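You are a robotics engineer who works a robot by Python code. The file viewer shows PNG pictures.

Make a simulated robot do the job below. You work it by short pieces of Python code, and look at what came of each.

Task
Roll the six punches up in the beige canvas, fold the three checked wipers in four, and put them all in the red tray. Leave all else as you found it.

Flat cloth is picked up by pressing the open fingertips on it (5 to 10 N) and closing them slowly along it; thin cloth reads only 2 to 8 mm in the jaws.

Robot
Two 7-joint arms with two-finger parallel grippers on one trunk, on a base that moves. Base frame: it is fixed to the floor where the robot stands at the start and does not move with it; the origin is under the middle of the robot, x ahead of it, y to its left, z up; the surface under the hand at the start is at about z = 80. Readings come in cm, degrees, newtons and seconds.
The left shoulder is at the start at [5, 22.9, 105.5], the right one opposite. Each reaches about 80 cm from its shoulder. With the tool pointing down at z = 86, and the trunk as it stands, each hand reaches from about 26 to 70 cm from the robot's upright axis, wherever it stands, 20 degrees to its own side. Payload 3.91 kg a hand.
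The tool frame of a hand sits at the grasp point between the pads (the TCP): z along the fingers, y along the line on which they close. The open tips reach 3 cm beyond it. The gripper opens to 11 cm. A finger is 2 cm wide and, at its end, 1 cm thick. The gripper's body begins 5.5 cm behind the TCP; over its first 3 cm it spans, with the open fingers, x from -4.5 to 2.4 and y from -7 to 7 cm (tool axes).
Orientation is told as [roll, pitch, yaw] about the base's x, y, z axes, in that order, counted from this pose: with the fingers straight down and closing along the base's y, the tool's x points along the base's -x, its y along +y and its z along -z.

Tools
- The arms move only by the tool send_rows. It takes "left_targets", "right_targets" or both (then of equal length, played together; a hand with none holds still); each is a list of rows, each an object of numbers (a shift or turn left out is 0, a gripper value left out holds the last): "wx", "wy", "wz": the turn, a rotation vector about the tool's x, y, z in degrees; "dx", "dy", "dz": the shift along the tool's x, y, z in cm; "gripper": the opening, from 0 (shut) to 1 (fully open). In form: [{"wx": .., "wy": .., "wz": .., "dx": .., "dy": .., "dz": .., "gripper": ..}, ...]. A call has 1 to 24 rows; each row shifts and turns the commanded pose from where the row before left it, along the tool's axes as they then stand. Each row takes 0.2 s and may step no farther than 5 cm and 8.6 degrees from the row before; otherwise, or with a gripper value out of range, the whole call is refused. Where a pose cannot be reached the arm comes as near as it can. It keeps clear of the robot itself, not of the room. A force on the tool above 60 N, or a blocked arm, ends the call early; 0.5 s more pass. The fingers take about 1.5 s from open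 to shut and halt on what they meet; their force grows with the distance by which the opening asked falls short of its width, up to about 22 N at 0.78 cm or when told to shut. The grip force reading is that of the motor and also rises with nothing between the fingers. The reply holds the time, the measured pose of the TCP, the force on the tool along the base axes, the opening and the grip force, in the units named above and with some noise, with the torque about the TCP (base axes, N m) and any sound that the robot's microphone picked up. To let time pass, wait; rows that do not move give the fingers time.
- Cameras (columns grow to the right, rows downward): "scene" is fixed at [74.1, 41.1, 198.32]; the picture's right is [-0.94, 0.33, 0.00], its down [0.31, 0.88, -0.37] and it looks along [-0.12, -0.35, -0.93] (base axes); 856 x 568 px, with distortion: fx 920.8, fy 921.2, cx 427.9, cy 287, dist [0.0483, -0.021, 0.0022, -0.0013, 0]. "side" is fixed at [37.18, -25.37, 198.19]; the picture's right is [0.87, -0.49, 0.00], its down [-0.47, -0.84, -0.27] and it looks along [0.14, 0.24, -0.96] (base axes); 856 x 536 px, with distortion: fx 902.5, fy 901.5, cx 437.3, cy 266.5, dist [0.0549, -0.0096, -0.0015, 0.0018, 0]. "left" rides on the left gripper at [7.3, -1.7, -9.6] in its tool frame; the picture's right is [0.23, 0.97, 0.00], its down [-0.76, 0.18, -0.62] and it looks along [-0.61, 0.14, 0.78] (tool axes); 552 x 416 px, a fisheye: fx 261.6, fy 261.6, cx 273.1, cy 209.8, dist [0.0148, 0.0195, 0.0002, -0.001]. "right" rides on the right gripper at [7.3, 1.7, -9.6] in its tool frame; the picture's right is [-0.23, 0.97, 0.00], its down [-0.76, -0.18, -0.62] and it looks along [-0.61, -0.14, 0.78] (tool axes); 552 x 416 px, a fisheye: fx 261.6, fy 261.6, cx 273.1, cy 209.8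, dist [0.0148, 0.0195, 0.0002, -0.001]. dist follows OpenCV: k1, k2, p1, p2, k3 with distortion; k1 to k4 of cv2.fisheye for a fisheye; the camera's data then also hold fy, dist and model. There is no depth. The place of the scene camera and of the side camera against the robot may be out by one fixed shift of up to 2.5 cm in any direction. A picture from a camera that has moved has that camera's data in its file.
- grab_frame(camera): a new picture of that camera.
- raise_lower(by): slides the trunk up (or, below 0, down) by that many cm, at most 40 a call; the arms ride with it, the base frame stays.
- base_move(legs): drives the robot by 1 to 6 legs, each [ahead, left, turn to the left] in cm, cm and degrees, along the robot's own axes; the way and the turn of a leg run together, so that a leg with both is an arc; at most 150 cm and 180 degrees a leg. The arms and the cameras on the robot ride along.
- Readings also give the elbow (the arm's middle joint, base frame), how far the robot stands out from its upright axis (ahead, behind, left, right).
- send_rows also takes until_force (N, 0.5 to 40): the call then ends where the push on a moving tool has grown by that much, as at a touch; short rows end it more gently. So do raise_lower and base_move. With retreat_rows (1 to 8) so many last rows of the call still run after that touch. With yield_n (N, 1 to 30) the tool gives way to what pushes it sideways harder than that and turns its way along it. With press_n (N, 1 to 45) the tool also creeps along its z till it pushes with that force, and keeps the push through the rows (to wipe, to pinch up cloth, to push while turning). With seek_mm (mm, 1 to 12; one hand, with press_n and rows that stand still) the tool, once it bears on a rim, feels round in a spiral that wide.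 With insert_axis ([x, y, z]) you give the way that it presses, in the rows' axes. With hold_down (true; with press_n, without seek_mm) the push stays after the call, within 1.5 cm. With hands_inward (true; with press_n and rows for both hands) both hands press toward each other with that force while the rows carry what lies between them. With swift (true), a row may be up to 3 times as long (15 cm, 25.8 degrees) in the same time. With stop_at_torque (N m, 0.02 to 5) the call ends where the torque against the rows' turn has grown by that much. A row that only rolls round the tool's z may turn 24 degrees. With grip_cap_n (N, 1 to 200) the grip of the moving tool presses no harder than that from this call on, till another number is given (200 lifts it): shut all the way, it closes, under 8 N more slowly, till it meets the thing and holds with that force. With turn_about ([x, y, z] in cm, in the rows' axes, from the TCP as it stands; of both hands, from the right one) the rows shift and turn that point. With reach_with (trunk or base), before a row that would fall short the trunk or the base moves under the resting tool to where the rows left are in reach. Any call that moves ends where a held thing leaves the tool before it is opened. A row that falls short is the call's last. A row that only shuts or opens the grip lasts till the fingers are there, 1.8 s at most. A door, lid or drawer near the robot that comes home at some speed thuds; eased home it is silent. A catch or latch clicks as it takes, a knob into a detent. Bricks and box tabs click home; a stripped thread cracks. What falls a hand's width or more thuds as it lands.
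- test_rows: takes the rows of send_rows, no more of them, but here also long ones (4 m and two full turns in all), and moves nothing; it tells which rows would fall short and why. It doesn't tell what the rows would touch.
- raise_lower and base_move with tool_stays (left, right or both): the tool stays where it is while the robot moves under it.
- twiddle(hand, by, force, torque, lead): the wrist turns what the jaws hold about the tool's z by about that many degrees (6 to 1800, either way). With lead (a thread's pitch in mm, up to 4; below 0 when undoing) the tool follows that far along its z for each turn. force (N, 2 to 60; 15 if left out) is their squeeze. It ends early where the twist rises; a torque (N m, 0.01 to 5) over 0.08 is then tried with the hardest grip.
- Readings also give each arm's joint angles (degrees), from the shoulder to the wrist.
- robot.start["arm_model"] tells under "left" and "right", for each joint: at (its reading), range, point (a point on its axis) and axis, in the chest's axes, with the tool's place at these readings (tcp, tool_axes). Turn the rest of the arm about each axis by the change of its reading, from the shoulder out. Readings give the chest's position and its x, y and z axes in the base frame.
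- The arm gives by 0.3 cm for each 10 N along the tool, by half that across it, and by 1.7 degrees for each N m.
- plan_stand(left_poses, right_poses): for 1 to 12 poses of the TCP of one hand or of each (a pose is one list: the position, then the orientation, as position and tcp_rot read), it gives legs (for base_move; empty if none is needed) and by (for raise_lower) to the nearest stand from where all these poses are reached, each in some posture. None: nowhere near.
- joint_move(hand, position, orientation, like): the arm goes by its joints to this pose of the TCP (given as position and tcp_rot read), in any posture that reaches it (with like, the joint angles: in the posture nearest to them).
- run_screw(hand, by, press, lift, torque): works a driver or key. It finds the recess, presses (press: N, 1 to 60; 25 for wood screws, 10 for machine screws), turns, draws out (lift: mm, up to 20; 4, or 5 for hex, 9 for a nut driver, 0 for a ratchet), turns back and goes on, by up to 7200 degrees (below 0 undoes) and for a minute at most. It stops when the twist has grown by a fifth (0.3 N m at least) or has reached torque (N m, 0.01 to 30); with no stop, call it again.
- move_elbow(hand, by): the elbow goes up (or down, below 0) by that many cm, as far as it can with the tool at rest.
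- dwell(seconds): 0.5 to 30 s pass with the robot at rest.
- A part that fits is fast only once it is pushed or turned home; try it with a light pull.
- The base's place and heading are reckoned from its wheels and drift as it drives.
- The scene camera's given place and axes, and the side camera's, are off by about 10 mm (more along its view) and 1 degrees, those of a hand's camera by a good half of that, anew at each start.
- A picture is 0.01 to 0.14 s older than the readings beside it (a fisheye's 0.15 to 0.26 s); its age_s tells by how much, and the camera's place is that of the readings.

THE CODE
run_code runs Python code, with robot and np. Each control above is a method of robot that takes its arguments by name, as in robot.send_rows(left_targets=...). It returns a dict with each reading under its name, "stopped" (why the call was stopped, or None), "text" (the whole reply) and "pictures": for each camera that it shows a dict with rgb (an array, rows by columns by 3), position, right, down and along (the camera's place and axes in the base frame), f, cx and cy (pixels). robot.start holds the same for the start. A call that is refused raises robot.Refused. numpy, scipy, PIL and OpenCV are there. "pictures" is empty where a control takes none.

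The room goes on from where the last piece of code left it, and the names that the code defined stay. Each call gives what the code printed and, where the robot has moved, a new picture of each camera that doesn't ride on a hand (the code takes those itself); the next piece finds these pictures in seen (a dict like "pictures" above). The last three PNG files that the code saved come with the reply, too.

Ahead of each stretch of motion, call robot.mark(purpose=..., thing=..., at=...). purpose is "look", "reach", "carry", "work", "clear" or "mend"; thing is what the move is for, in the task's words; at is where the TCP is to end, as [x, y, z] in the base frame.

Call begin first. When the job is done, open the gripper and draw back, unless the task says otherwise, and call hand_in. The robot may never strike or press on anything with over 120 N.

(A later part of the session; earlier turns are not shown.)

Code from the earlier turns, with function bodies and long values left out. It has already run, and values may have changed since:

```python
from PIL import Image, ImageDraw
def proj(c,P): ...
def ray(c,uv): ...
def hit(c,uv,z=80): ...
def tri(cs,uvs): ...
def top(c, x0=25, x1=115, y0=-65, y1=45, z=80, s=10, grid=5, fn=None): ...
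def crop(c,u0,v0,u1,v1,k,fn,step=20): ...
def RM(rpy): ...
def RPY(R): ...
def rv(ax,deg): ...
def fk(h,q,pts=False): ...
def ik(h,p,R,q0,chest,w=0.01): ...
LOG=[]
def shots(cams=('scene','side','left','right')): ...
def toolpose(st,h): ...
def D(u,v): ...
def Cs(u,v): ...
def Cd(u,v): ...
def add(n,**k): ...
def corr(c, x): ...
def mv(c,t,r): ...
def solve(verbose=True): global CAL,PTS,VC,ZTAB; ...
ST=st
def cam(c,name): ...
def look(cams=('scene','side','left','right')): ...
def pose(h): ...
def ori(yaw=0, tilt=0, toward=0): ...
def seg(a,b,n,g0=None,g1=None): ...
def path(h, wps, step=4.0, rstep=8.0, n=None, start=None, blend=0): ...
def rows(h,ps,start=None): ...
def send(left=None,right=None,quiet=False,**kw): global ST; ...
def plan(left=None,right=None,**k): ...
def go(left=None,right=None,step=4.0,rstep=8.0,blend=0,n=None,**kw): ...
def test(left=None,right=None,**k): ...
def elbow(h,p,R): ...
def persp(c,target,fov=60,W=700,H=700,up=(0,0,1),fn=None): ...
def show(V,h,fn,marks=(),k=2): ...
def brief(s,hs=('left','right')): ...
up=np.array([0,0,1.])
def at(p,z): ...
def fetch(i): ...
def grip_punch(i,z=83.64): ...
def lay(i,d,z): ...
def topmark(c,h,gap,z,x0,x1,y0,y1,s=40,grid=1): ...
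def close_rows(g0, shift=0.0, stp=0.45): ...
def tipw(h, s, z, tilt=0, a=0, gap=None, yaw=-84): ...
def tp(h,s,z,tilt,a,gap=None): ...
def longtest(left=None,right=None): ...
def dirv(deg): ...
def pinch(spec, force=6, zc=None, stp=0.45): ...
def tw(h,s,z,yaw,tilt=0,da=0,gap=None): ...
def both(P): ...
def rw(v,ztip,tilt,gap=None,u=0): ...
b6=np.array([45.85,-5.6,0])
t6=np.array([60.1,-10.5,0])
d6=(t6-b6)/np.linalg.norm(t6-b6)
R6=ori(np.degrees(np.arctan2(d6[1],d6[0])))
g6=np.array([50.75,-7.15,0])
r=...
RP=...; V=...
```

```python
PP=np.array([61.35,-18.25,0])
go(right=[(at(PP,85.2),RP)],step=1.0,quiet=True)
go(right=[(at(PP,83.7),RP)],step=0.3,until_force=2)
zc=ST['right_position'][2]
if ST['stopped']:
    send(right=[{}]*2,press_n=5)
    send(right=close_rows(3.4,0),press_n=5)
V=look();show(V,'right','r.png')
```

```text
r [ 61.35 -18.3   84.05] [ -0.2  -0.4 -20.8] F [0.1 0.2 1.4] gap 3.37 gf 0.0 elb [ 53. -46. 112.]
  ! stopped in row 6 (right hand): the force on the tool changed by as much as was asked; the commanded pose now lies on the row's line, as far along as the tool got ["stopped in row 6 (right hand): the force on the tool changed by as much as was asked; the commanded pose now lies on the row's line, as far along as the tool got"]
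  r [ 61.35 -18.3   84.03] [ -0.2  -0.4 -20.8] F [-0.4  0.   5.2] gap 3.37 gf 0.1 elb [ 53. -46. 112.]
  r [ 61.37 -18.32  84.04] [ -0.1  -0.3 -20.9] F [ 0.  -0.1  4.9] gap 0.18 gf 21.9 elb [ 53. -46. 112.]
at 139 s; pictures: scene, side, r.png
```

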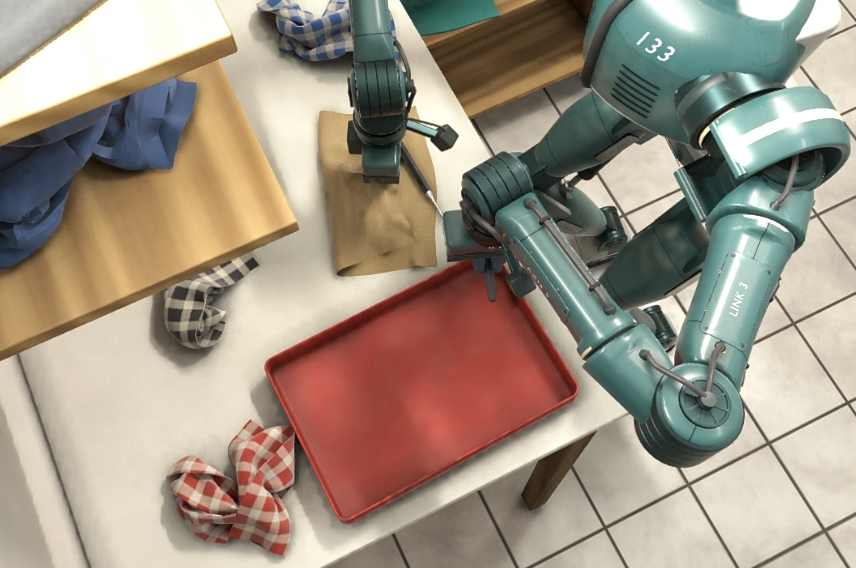

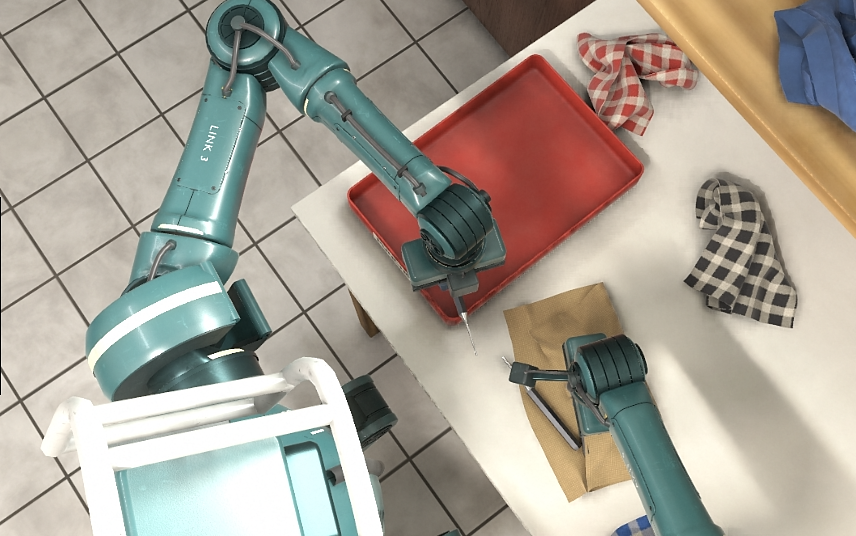

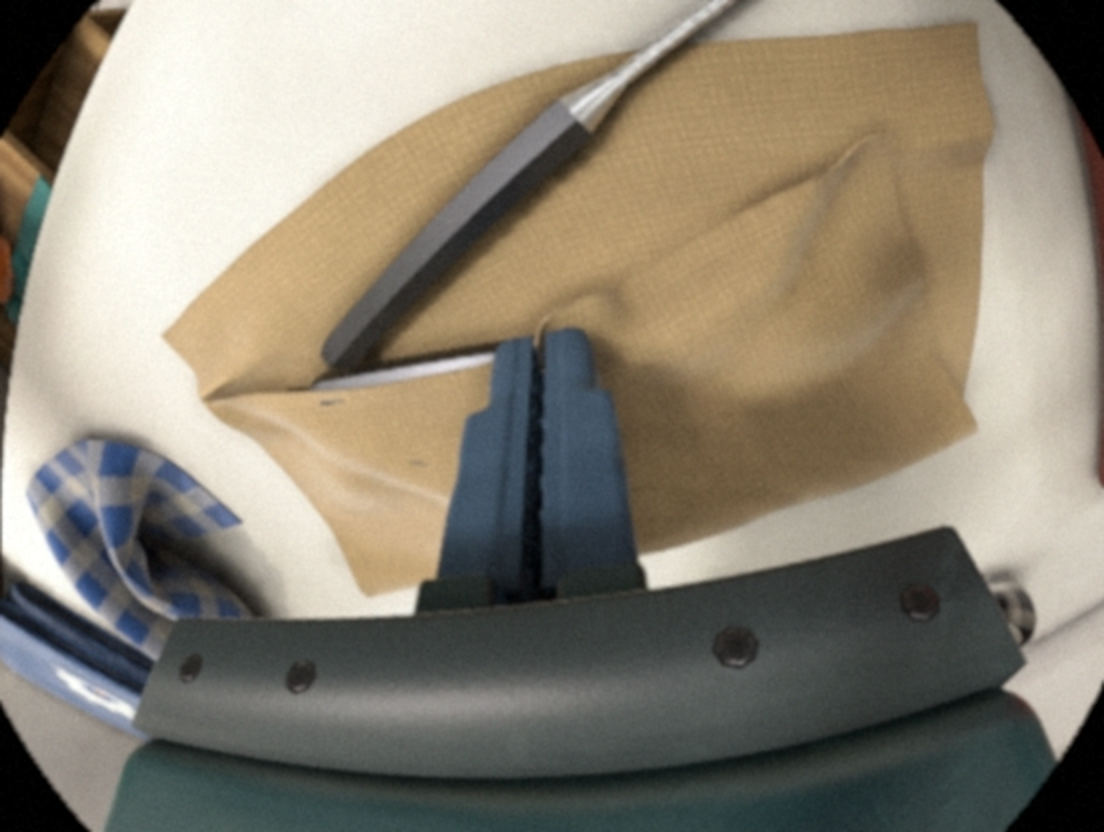

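```python
nv=dirv(-12);p,_=pose('right')
robot.mark(purpose='mend',thing='open the beige canvas',at=list(at(p+10*nv,92)))
go(right=[(at(p+0.3*nv,86.5),RP),(at(p+3*nv,90),RP),(at(p+7*nv,92),RP),(at(p+10.5*nv,92.2),RP)],step=1.6,blend=0.5)
V=look();show(V,'right','r.png')
top(V['side'],x0=50,x1=82,y0=-36,y1=0,z=80.5,s=30,grid=2,fn='a.png');top(V['scene'],x0=50,x1=82,y0=-36,y1=0,z=80.5,s=30,grid=2,fn='b.png');
```

```text
r [ 71.58 -20.45  92.03] [ -0.2   0.  -20.8] F [ 0.1  0.5 -0.1] gap 0.18 gf 21.5 elb [ 53. -44. 114.]
at 141 s; pictures: scene, side, r.png, a.png, b.png
```

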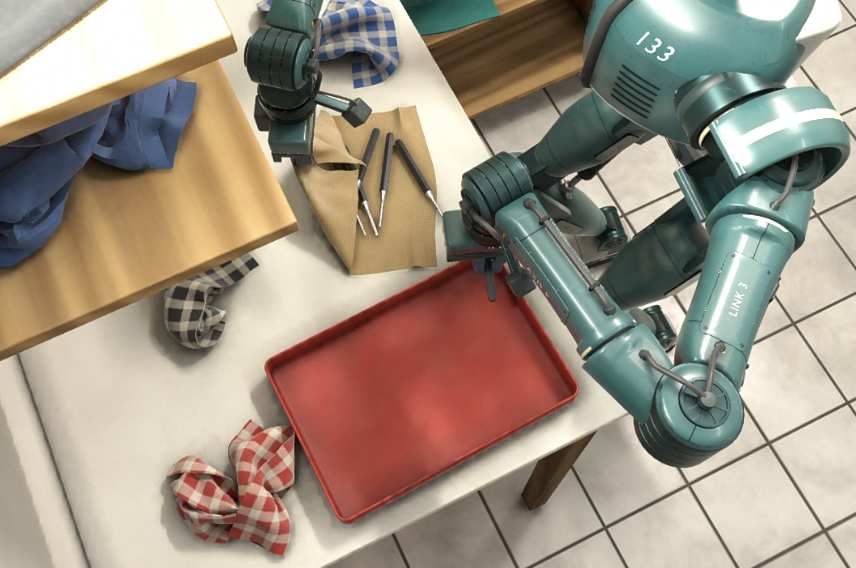

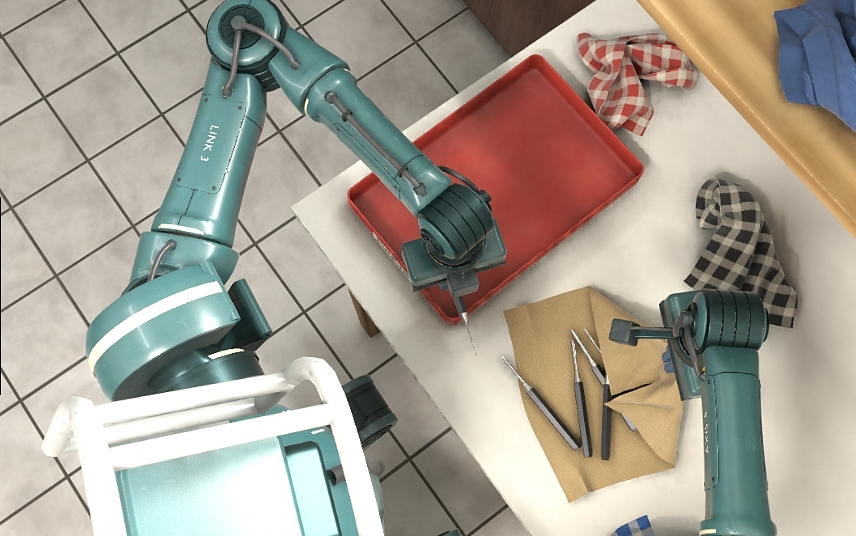

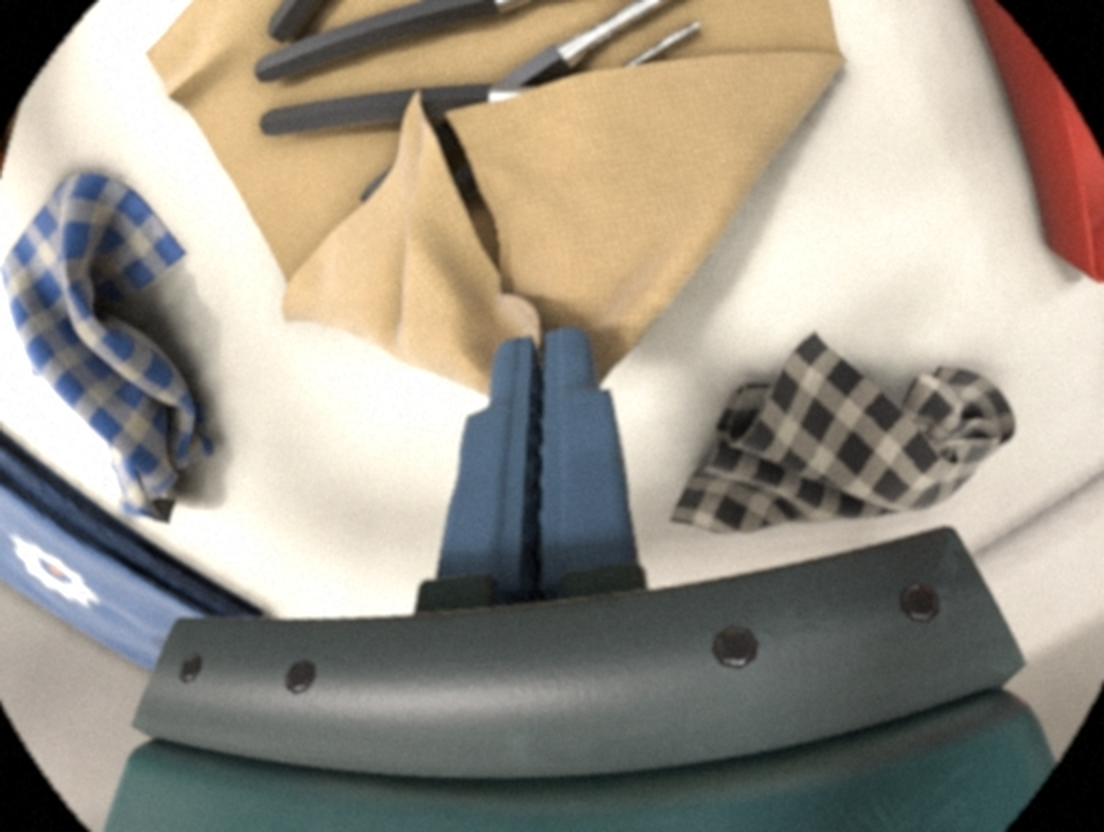

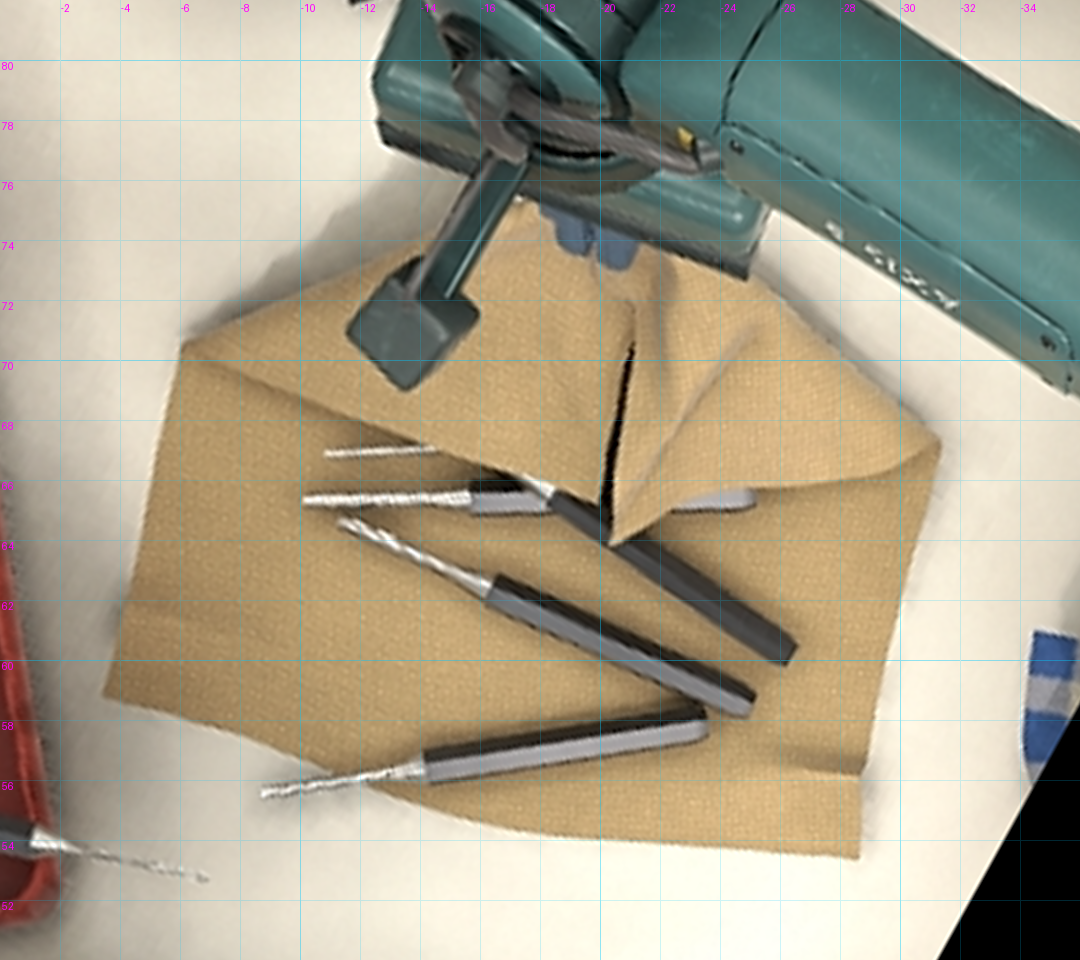

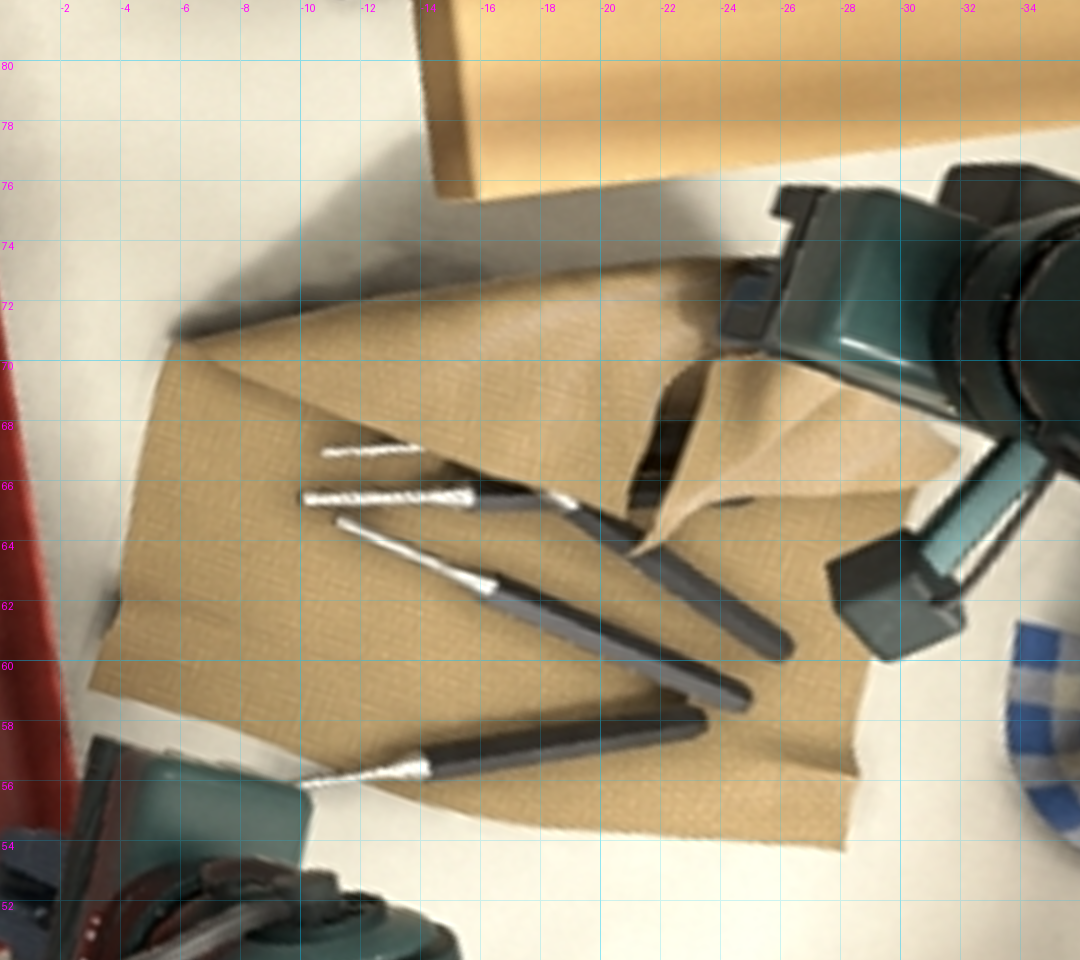

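```python
go(right=[((74.5,-21.1,89.5),RP),((76.6,-21.5,86.5),RP),((77.2,-21.6,84.6),RP)],step=1.6,blend=0.5,quiet=True)
send(right=[{'gripper':3.4/11}],quiet=True)
go(right=[((78,-21.8,87.5),RP),((75,-27,93),ori(-15))],step=2.5,blend=0.5)
V=look();show(V,'right','r.png')
top(V['side'],x0=50,x1=84,y0=-36,y1=0,z=80.5,s=30,grid=2,fn='a.png');top(V['scene'],x0=50,x1=84,y0=-36,y1=0,z=80.5,s=30,grid=2,fn='b.png');
```

```text
r [ 75.03 -27.    93.02] [  0.2   0.3 -14.9] F [ 0.2  0.5 -0.1] gap 3.4 gf 0.0 elb [ 53. -47. 113.]
at 145 s; pictures: scene, side, r.png, a.png, b.png
```

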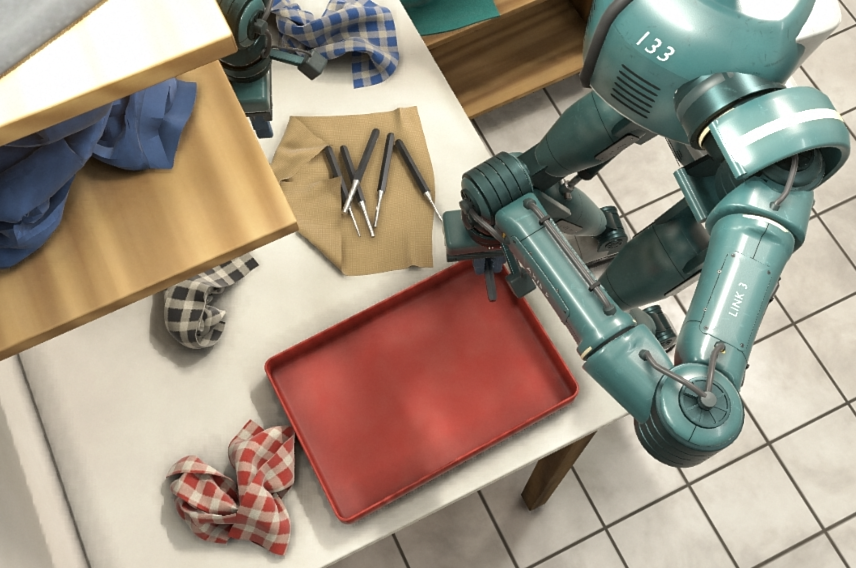

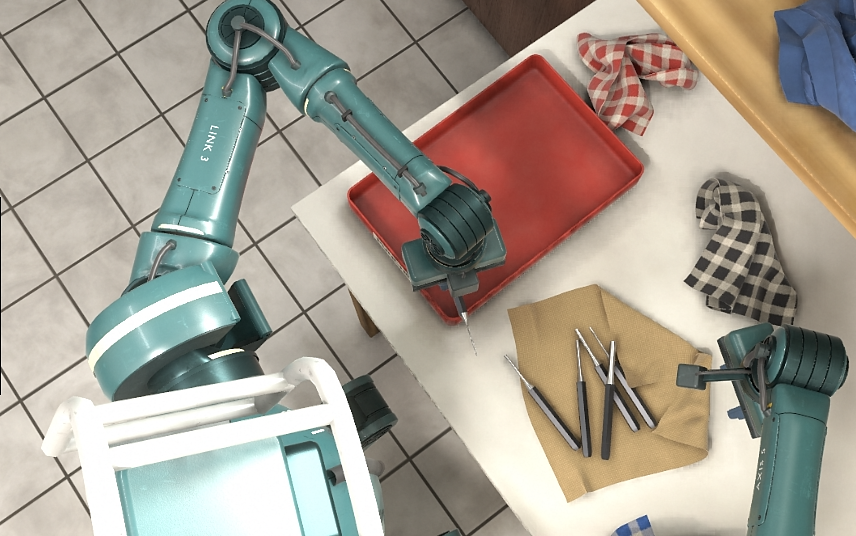

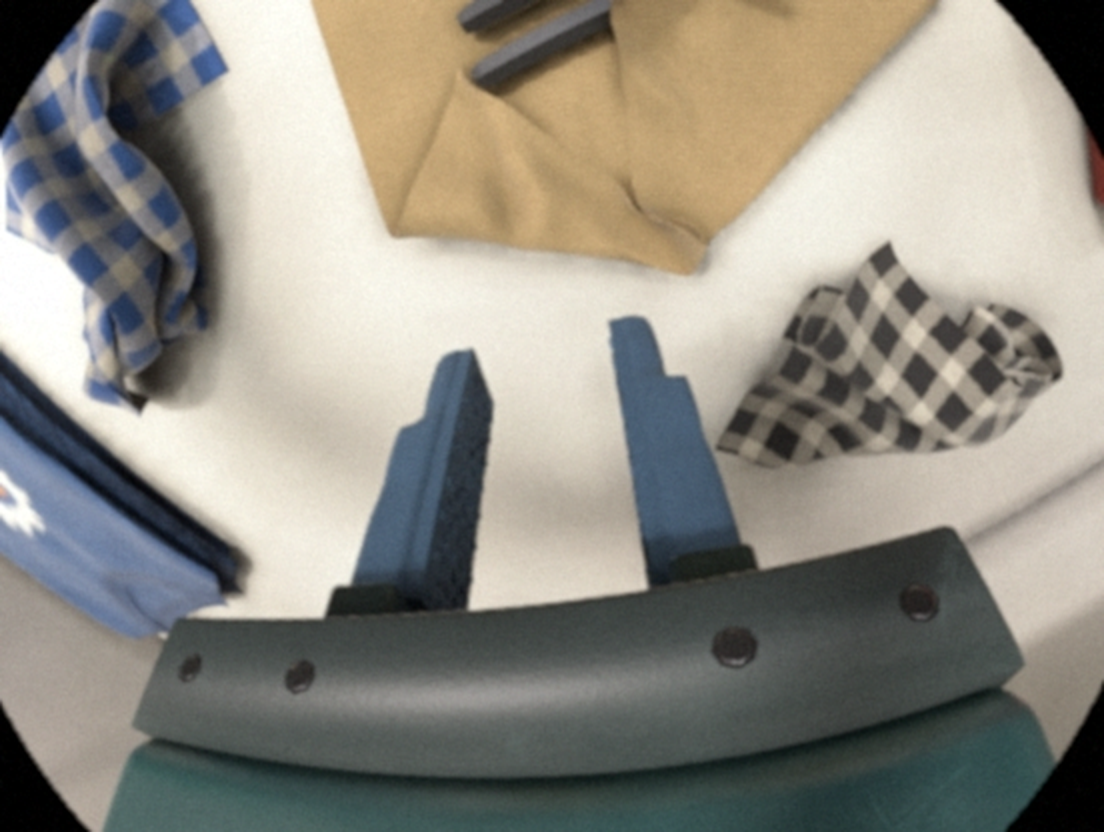

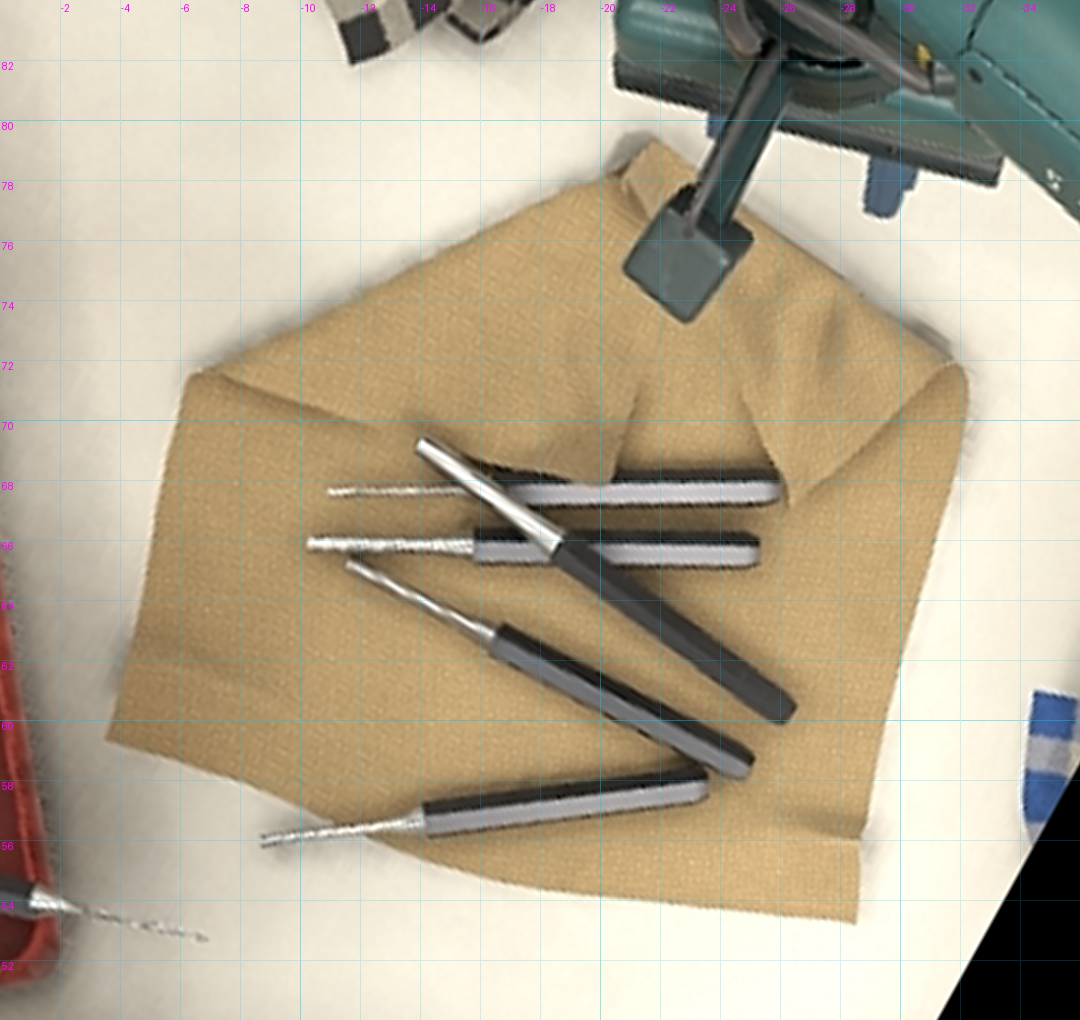

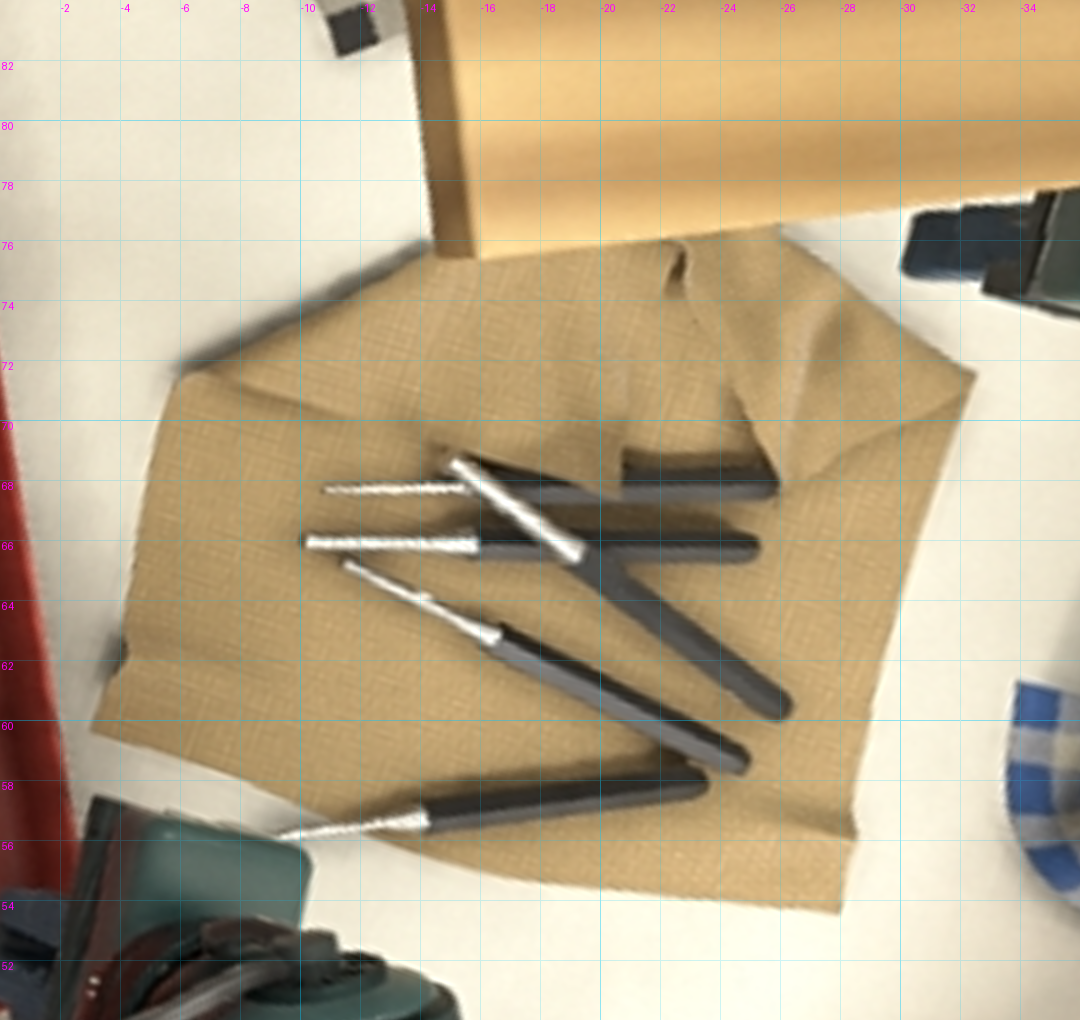

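```python
nr=dirv(-35);K=np.array([69.6,-27.2,0]);RK=ori(-35)
robot.mark(purpose='mend',thing='right far corner of the beige canvas',at=list(at(K+14*nr,83)))
go(right=[(at(K+1*nr,87),RK,0),(at(K,84.3),RK)],step=2,quiet=True)
V=look(('right',));Image.fromarray(topmark(V['right'],'right',0,80.3,62,80,-36,-18,s=40)).save('a.png')
go(right=[(at(K,83.15),RK)],step=0.5,until_force=2)
send(right=[{}]*2+[{'dx':-0.6}]*7,press_n=2)
V=look();show(V,'right','r.png');top(V['side'],x0=50,x1=84,y0=-38,y1=0,z=80.5,s=28,grid=2,fn='b.png');
```

```text
r [ 69.62 -27.21  83.2 ] [  0.2   0.  -35.1] F [0.1 0.2 0.1] gap 0.0 gf 17.8 elb [ 52. -50. 110.]
  r [ 73.04 -29.6   82.85] [  0.2   0.1 -35.1] F [-1.   1.1  2.8] gap 0.0 gf 17.6 elb [ 52. -50. 110.]
at 150 s; pictures: scene, side, a.png, r.png, b.png
```

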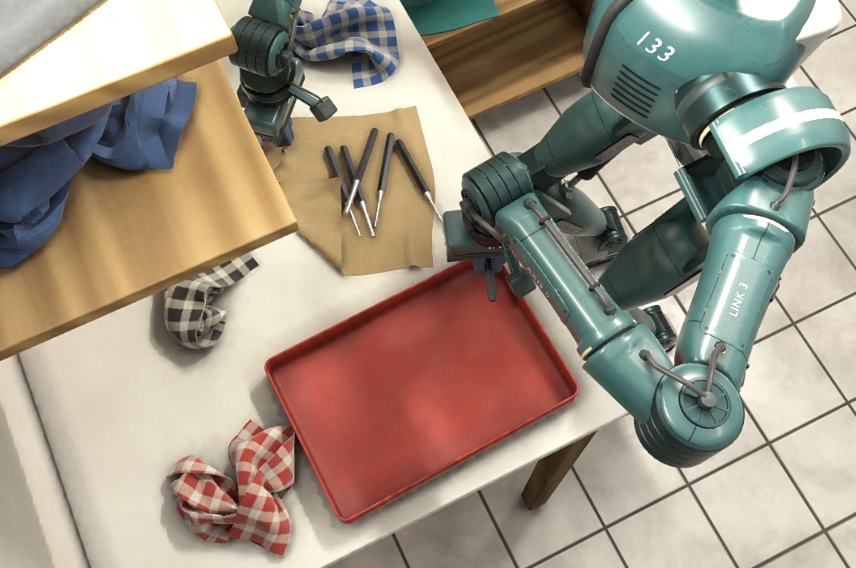

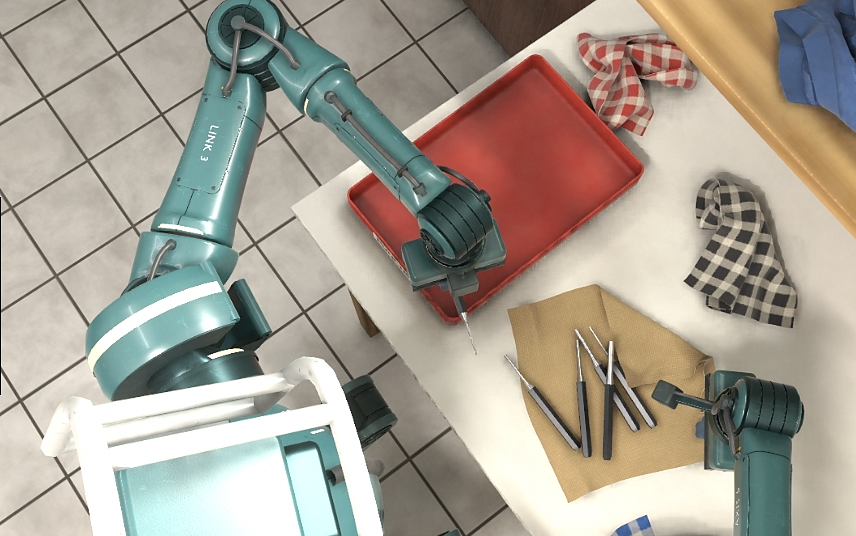

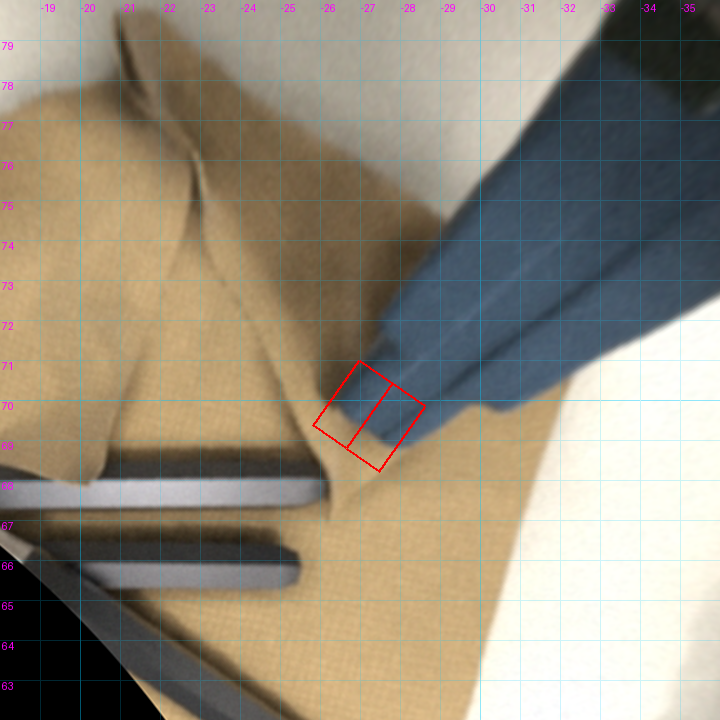

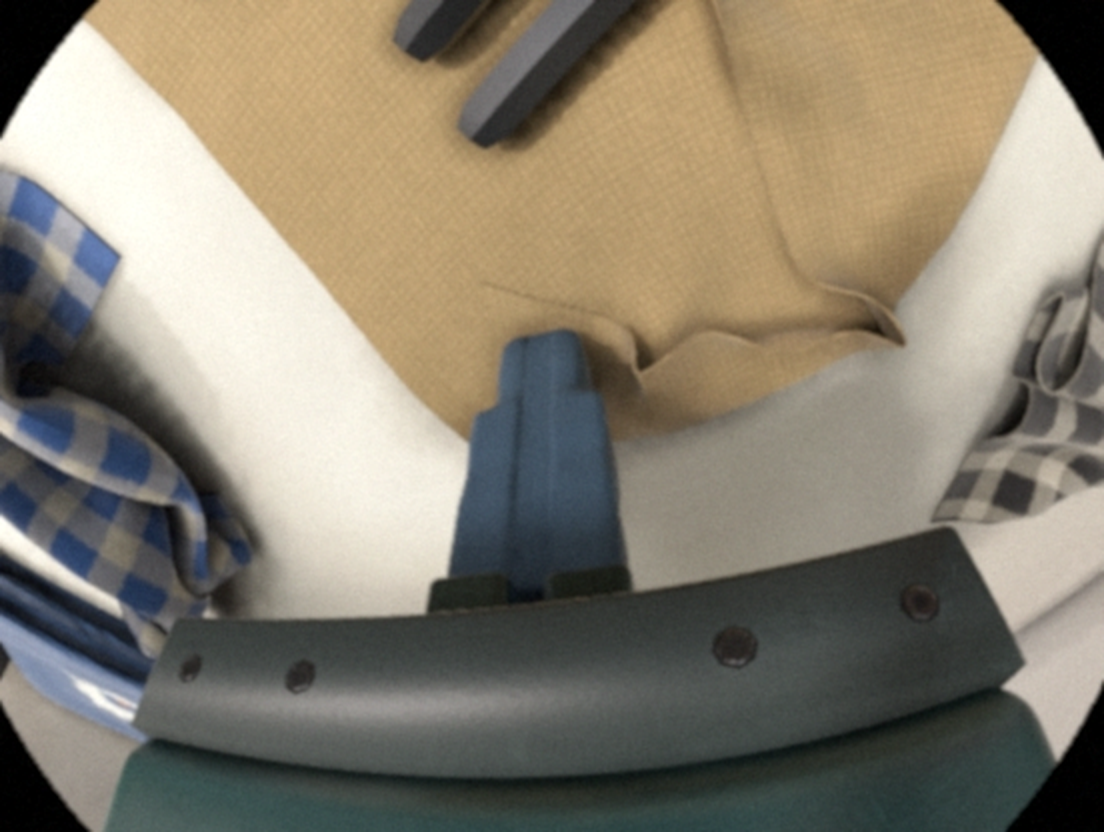

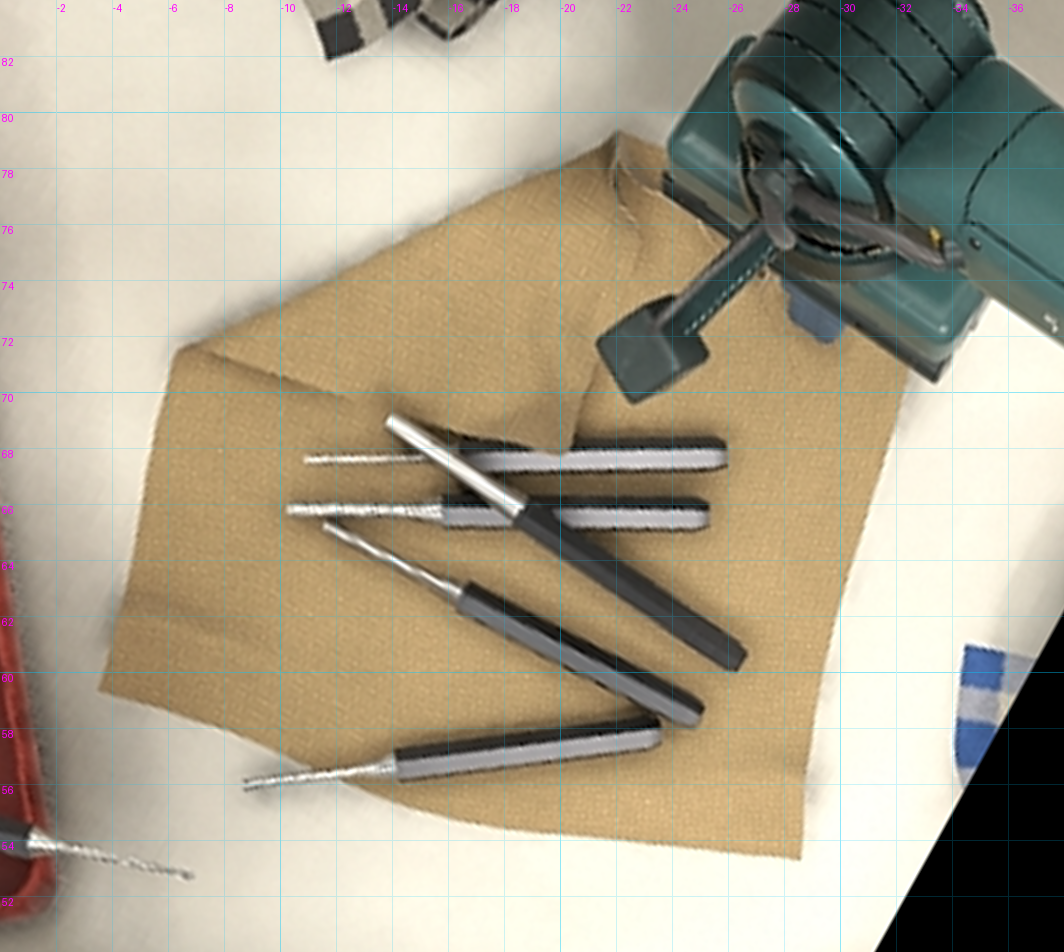

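```python
send(right=[{'dx':-0.8}]*8,press_n=2)
V=look(('right',));show(V,'right','r0.png')
send(right=[{'dx':-0.8}]*5,press_n=2)
V=look(('right',));show(V,'right','r.png')
p,_=pose('right')
go(right=[(p+0.8*nr+1.5*up,RK),(p+5*up-1*nr,RK)],step=2,quiet=True)
V=look();top(V['side'],x0=50,x1=86,y0=-40,y1=0,z=80,s=26,grid=2,fn='b.png');
```

```text
r [ 78.3  -33.25  82.81] [  0.2   0.2 -35.1] F [-1.5  1.4  2.8] gap 0.0 gf 17.2 elb [ 53. -48. 108.]
  r [ 81.57 -35.56  82.61] [  0.2   0.3 -35.1] F [-1.1  1.   1.8] gap 0.0 gf 17.5 elb [ 54. -46. 107.]
at 155 s; pictures: scene, side, r0.png, r.png, b.png
```

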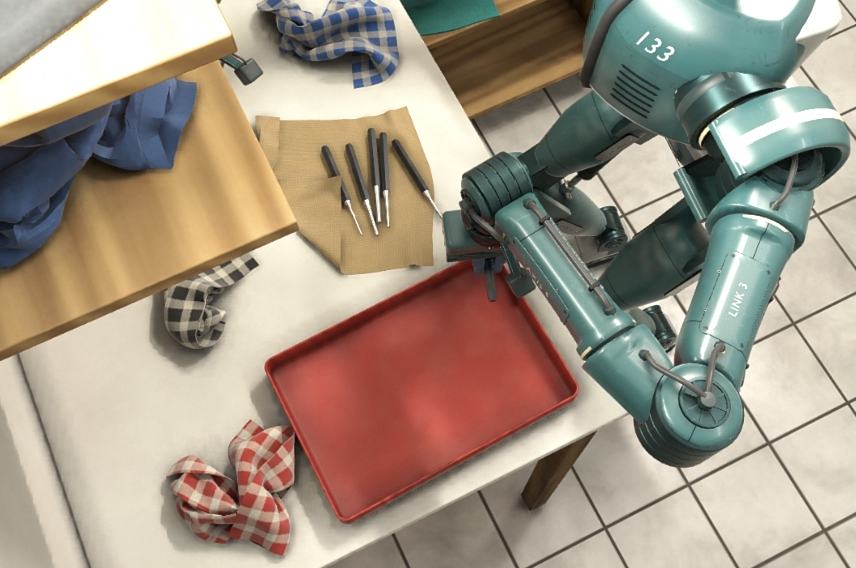

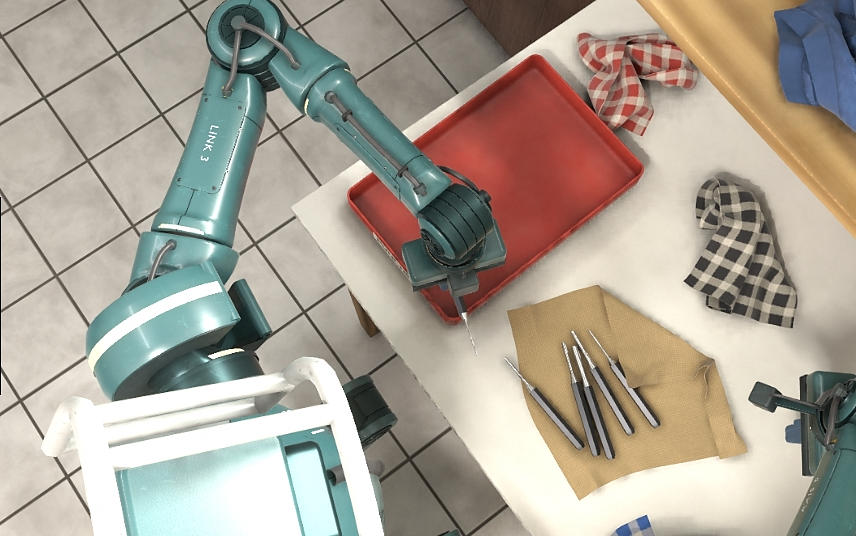

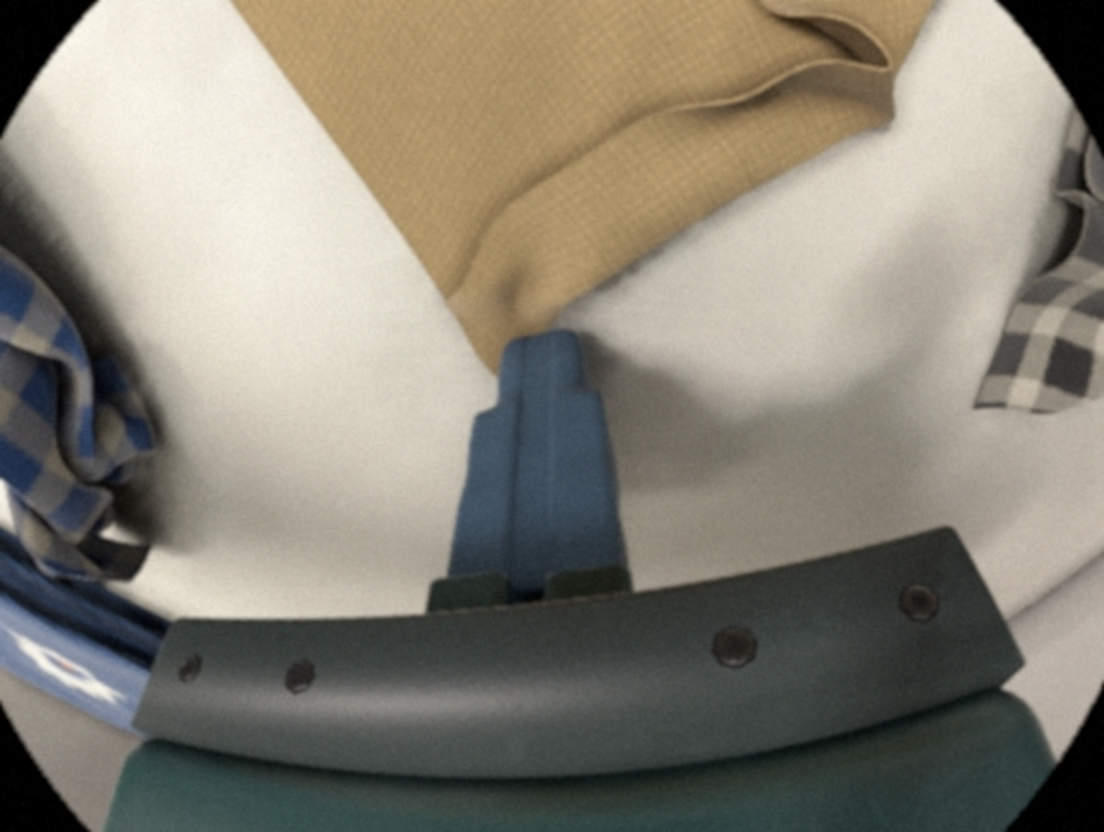

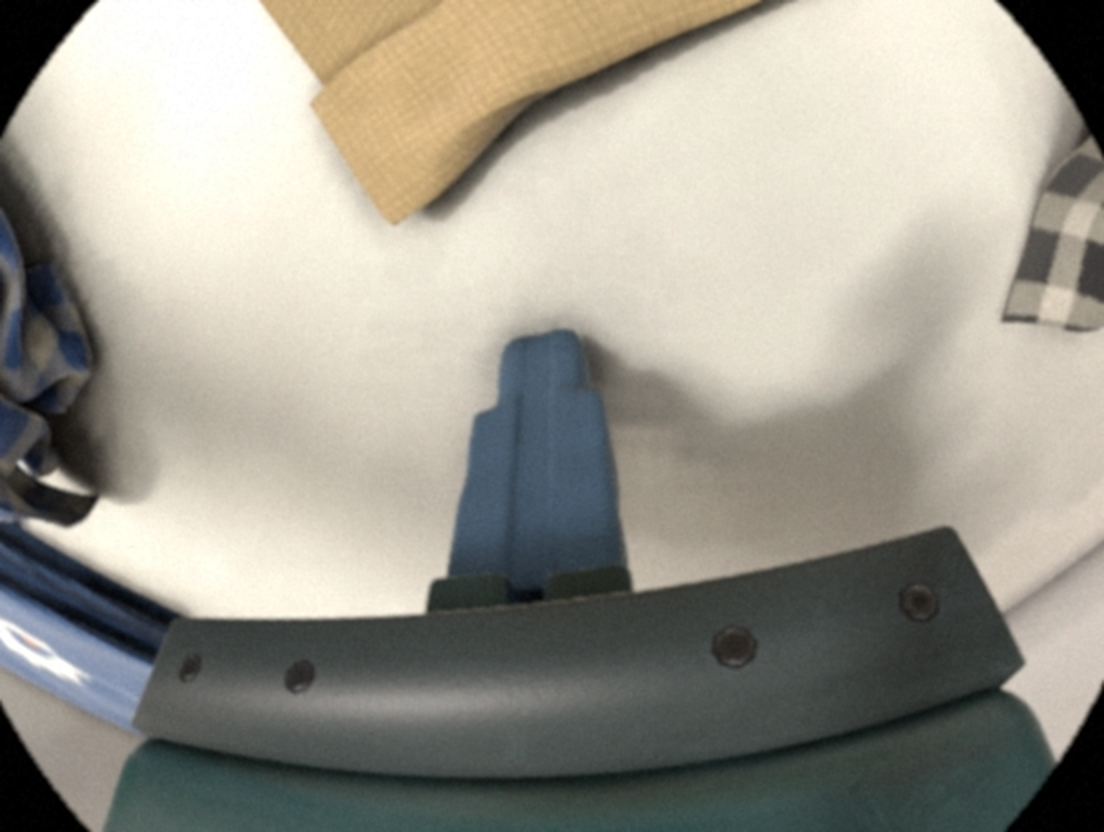

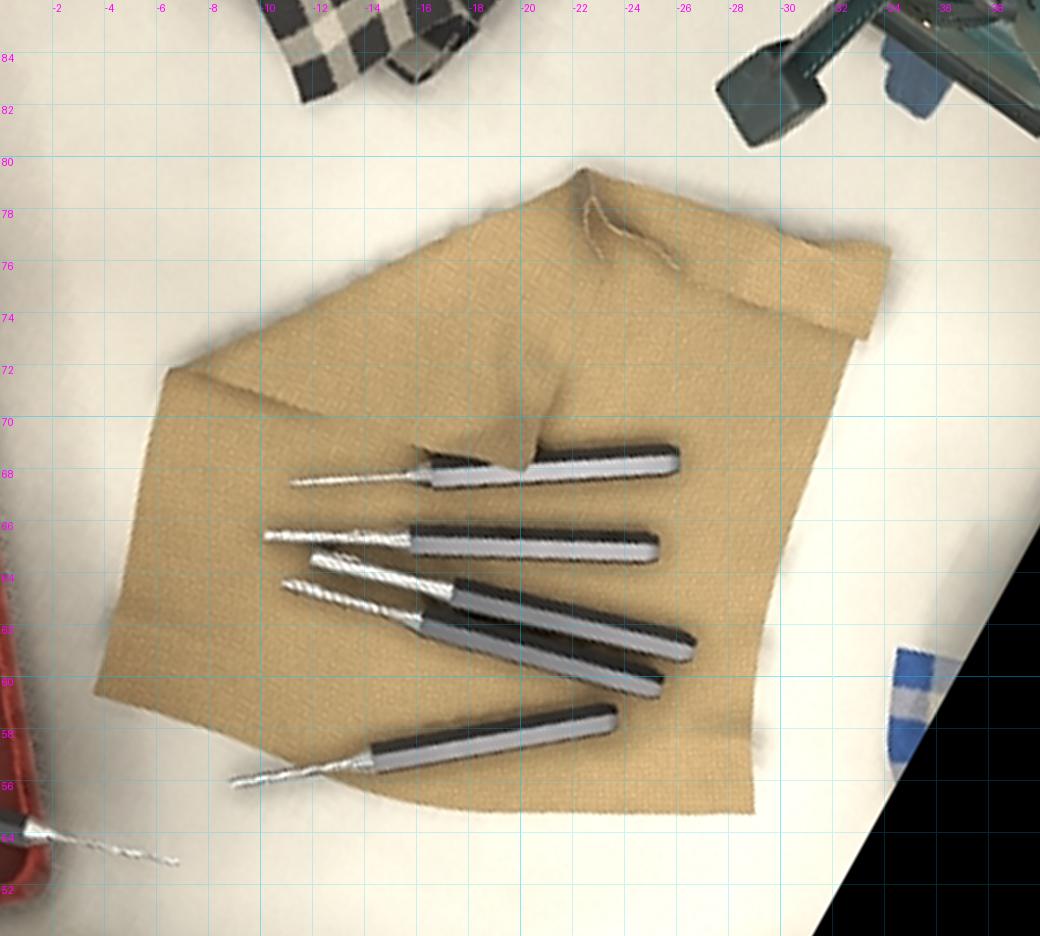

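```python
lv=dirv(-13);mv_=dirv(77);RG=ori(-103)
def lm(l,m,z): return at(l*lv+m*mv_,z)
def tolm(p): return np.array([np.dot(at(p,0),lv),np.dot(at(p,0),mv_)]).round(2)
for n,p in dict(Cb=(60.95,-26.75),Bb=(59.65,-25.5),Db=(64.9,-25.3),Eb=(68.4,-26.1),Ab=(58.4,-23.6),At=(55.8,-8.9),Et=(67.4,-11.1),near=(54.8,-18),nl=(59.3,-3.7),nr=(54.8,-29),re=(61,-29.2),le=(71.8,-6.4)).items(): print(n,tolm(p))
lc=(tolm((60.95,-26.75))[0]+tolm((59.65,-25.5))[0])/2+0.2;mb=tolm((64.9,-25.3))[1]
robot.mark(purpose='mend',thing='punches, lined up on the canvas',at=list(lm(lc,mb-1,83.3)))
go(right=[(lm(lc+3,mb-4.5,88),RG),(lm(lc,mb-4.2,85),RG)],step=3,blend=0.5,quiet=True)
V=look(('right',));Image.fromarray(topmark(V['right'],'right',0,80.45,52,72,-34,-14,s=40)).save('a.png');print(lc,mb)
```

```text
Cb [ 65.41 -12.35]
Bb [ 63.86 -11.43]
Db [ 68.93 -10.05]
Eb [ 72.52 -10.04]
Ab [62.21 -9.86]
At [56.37  3.88]
Et [68.17  4.35]
near [57.44 -5.21]
nl [58.61  9.73]
nr [ 59.92 -15.93]
re [ 66.01 -14.73]
le [71.4   9.92]
64.835 -10.05
at 158 s; pictures: scene, side, a.png
```

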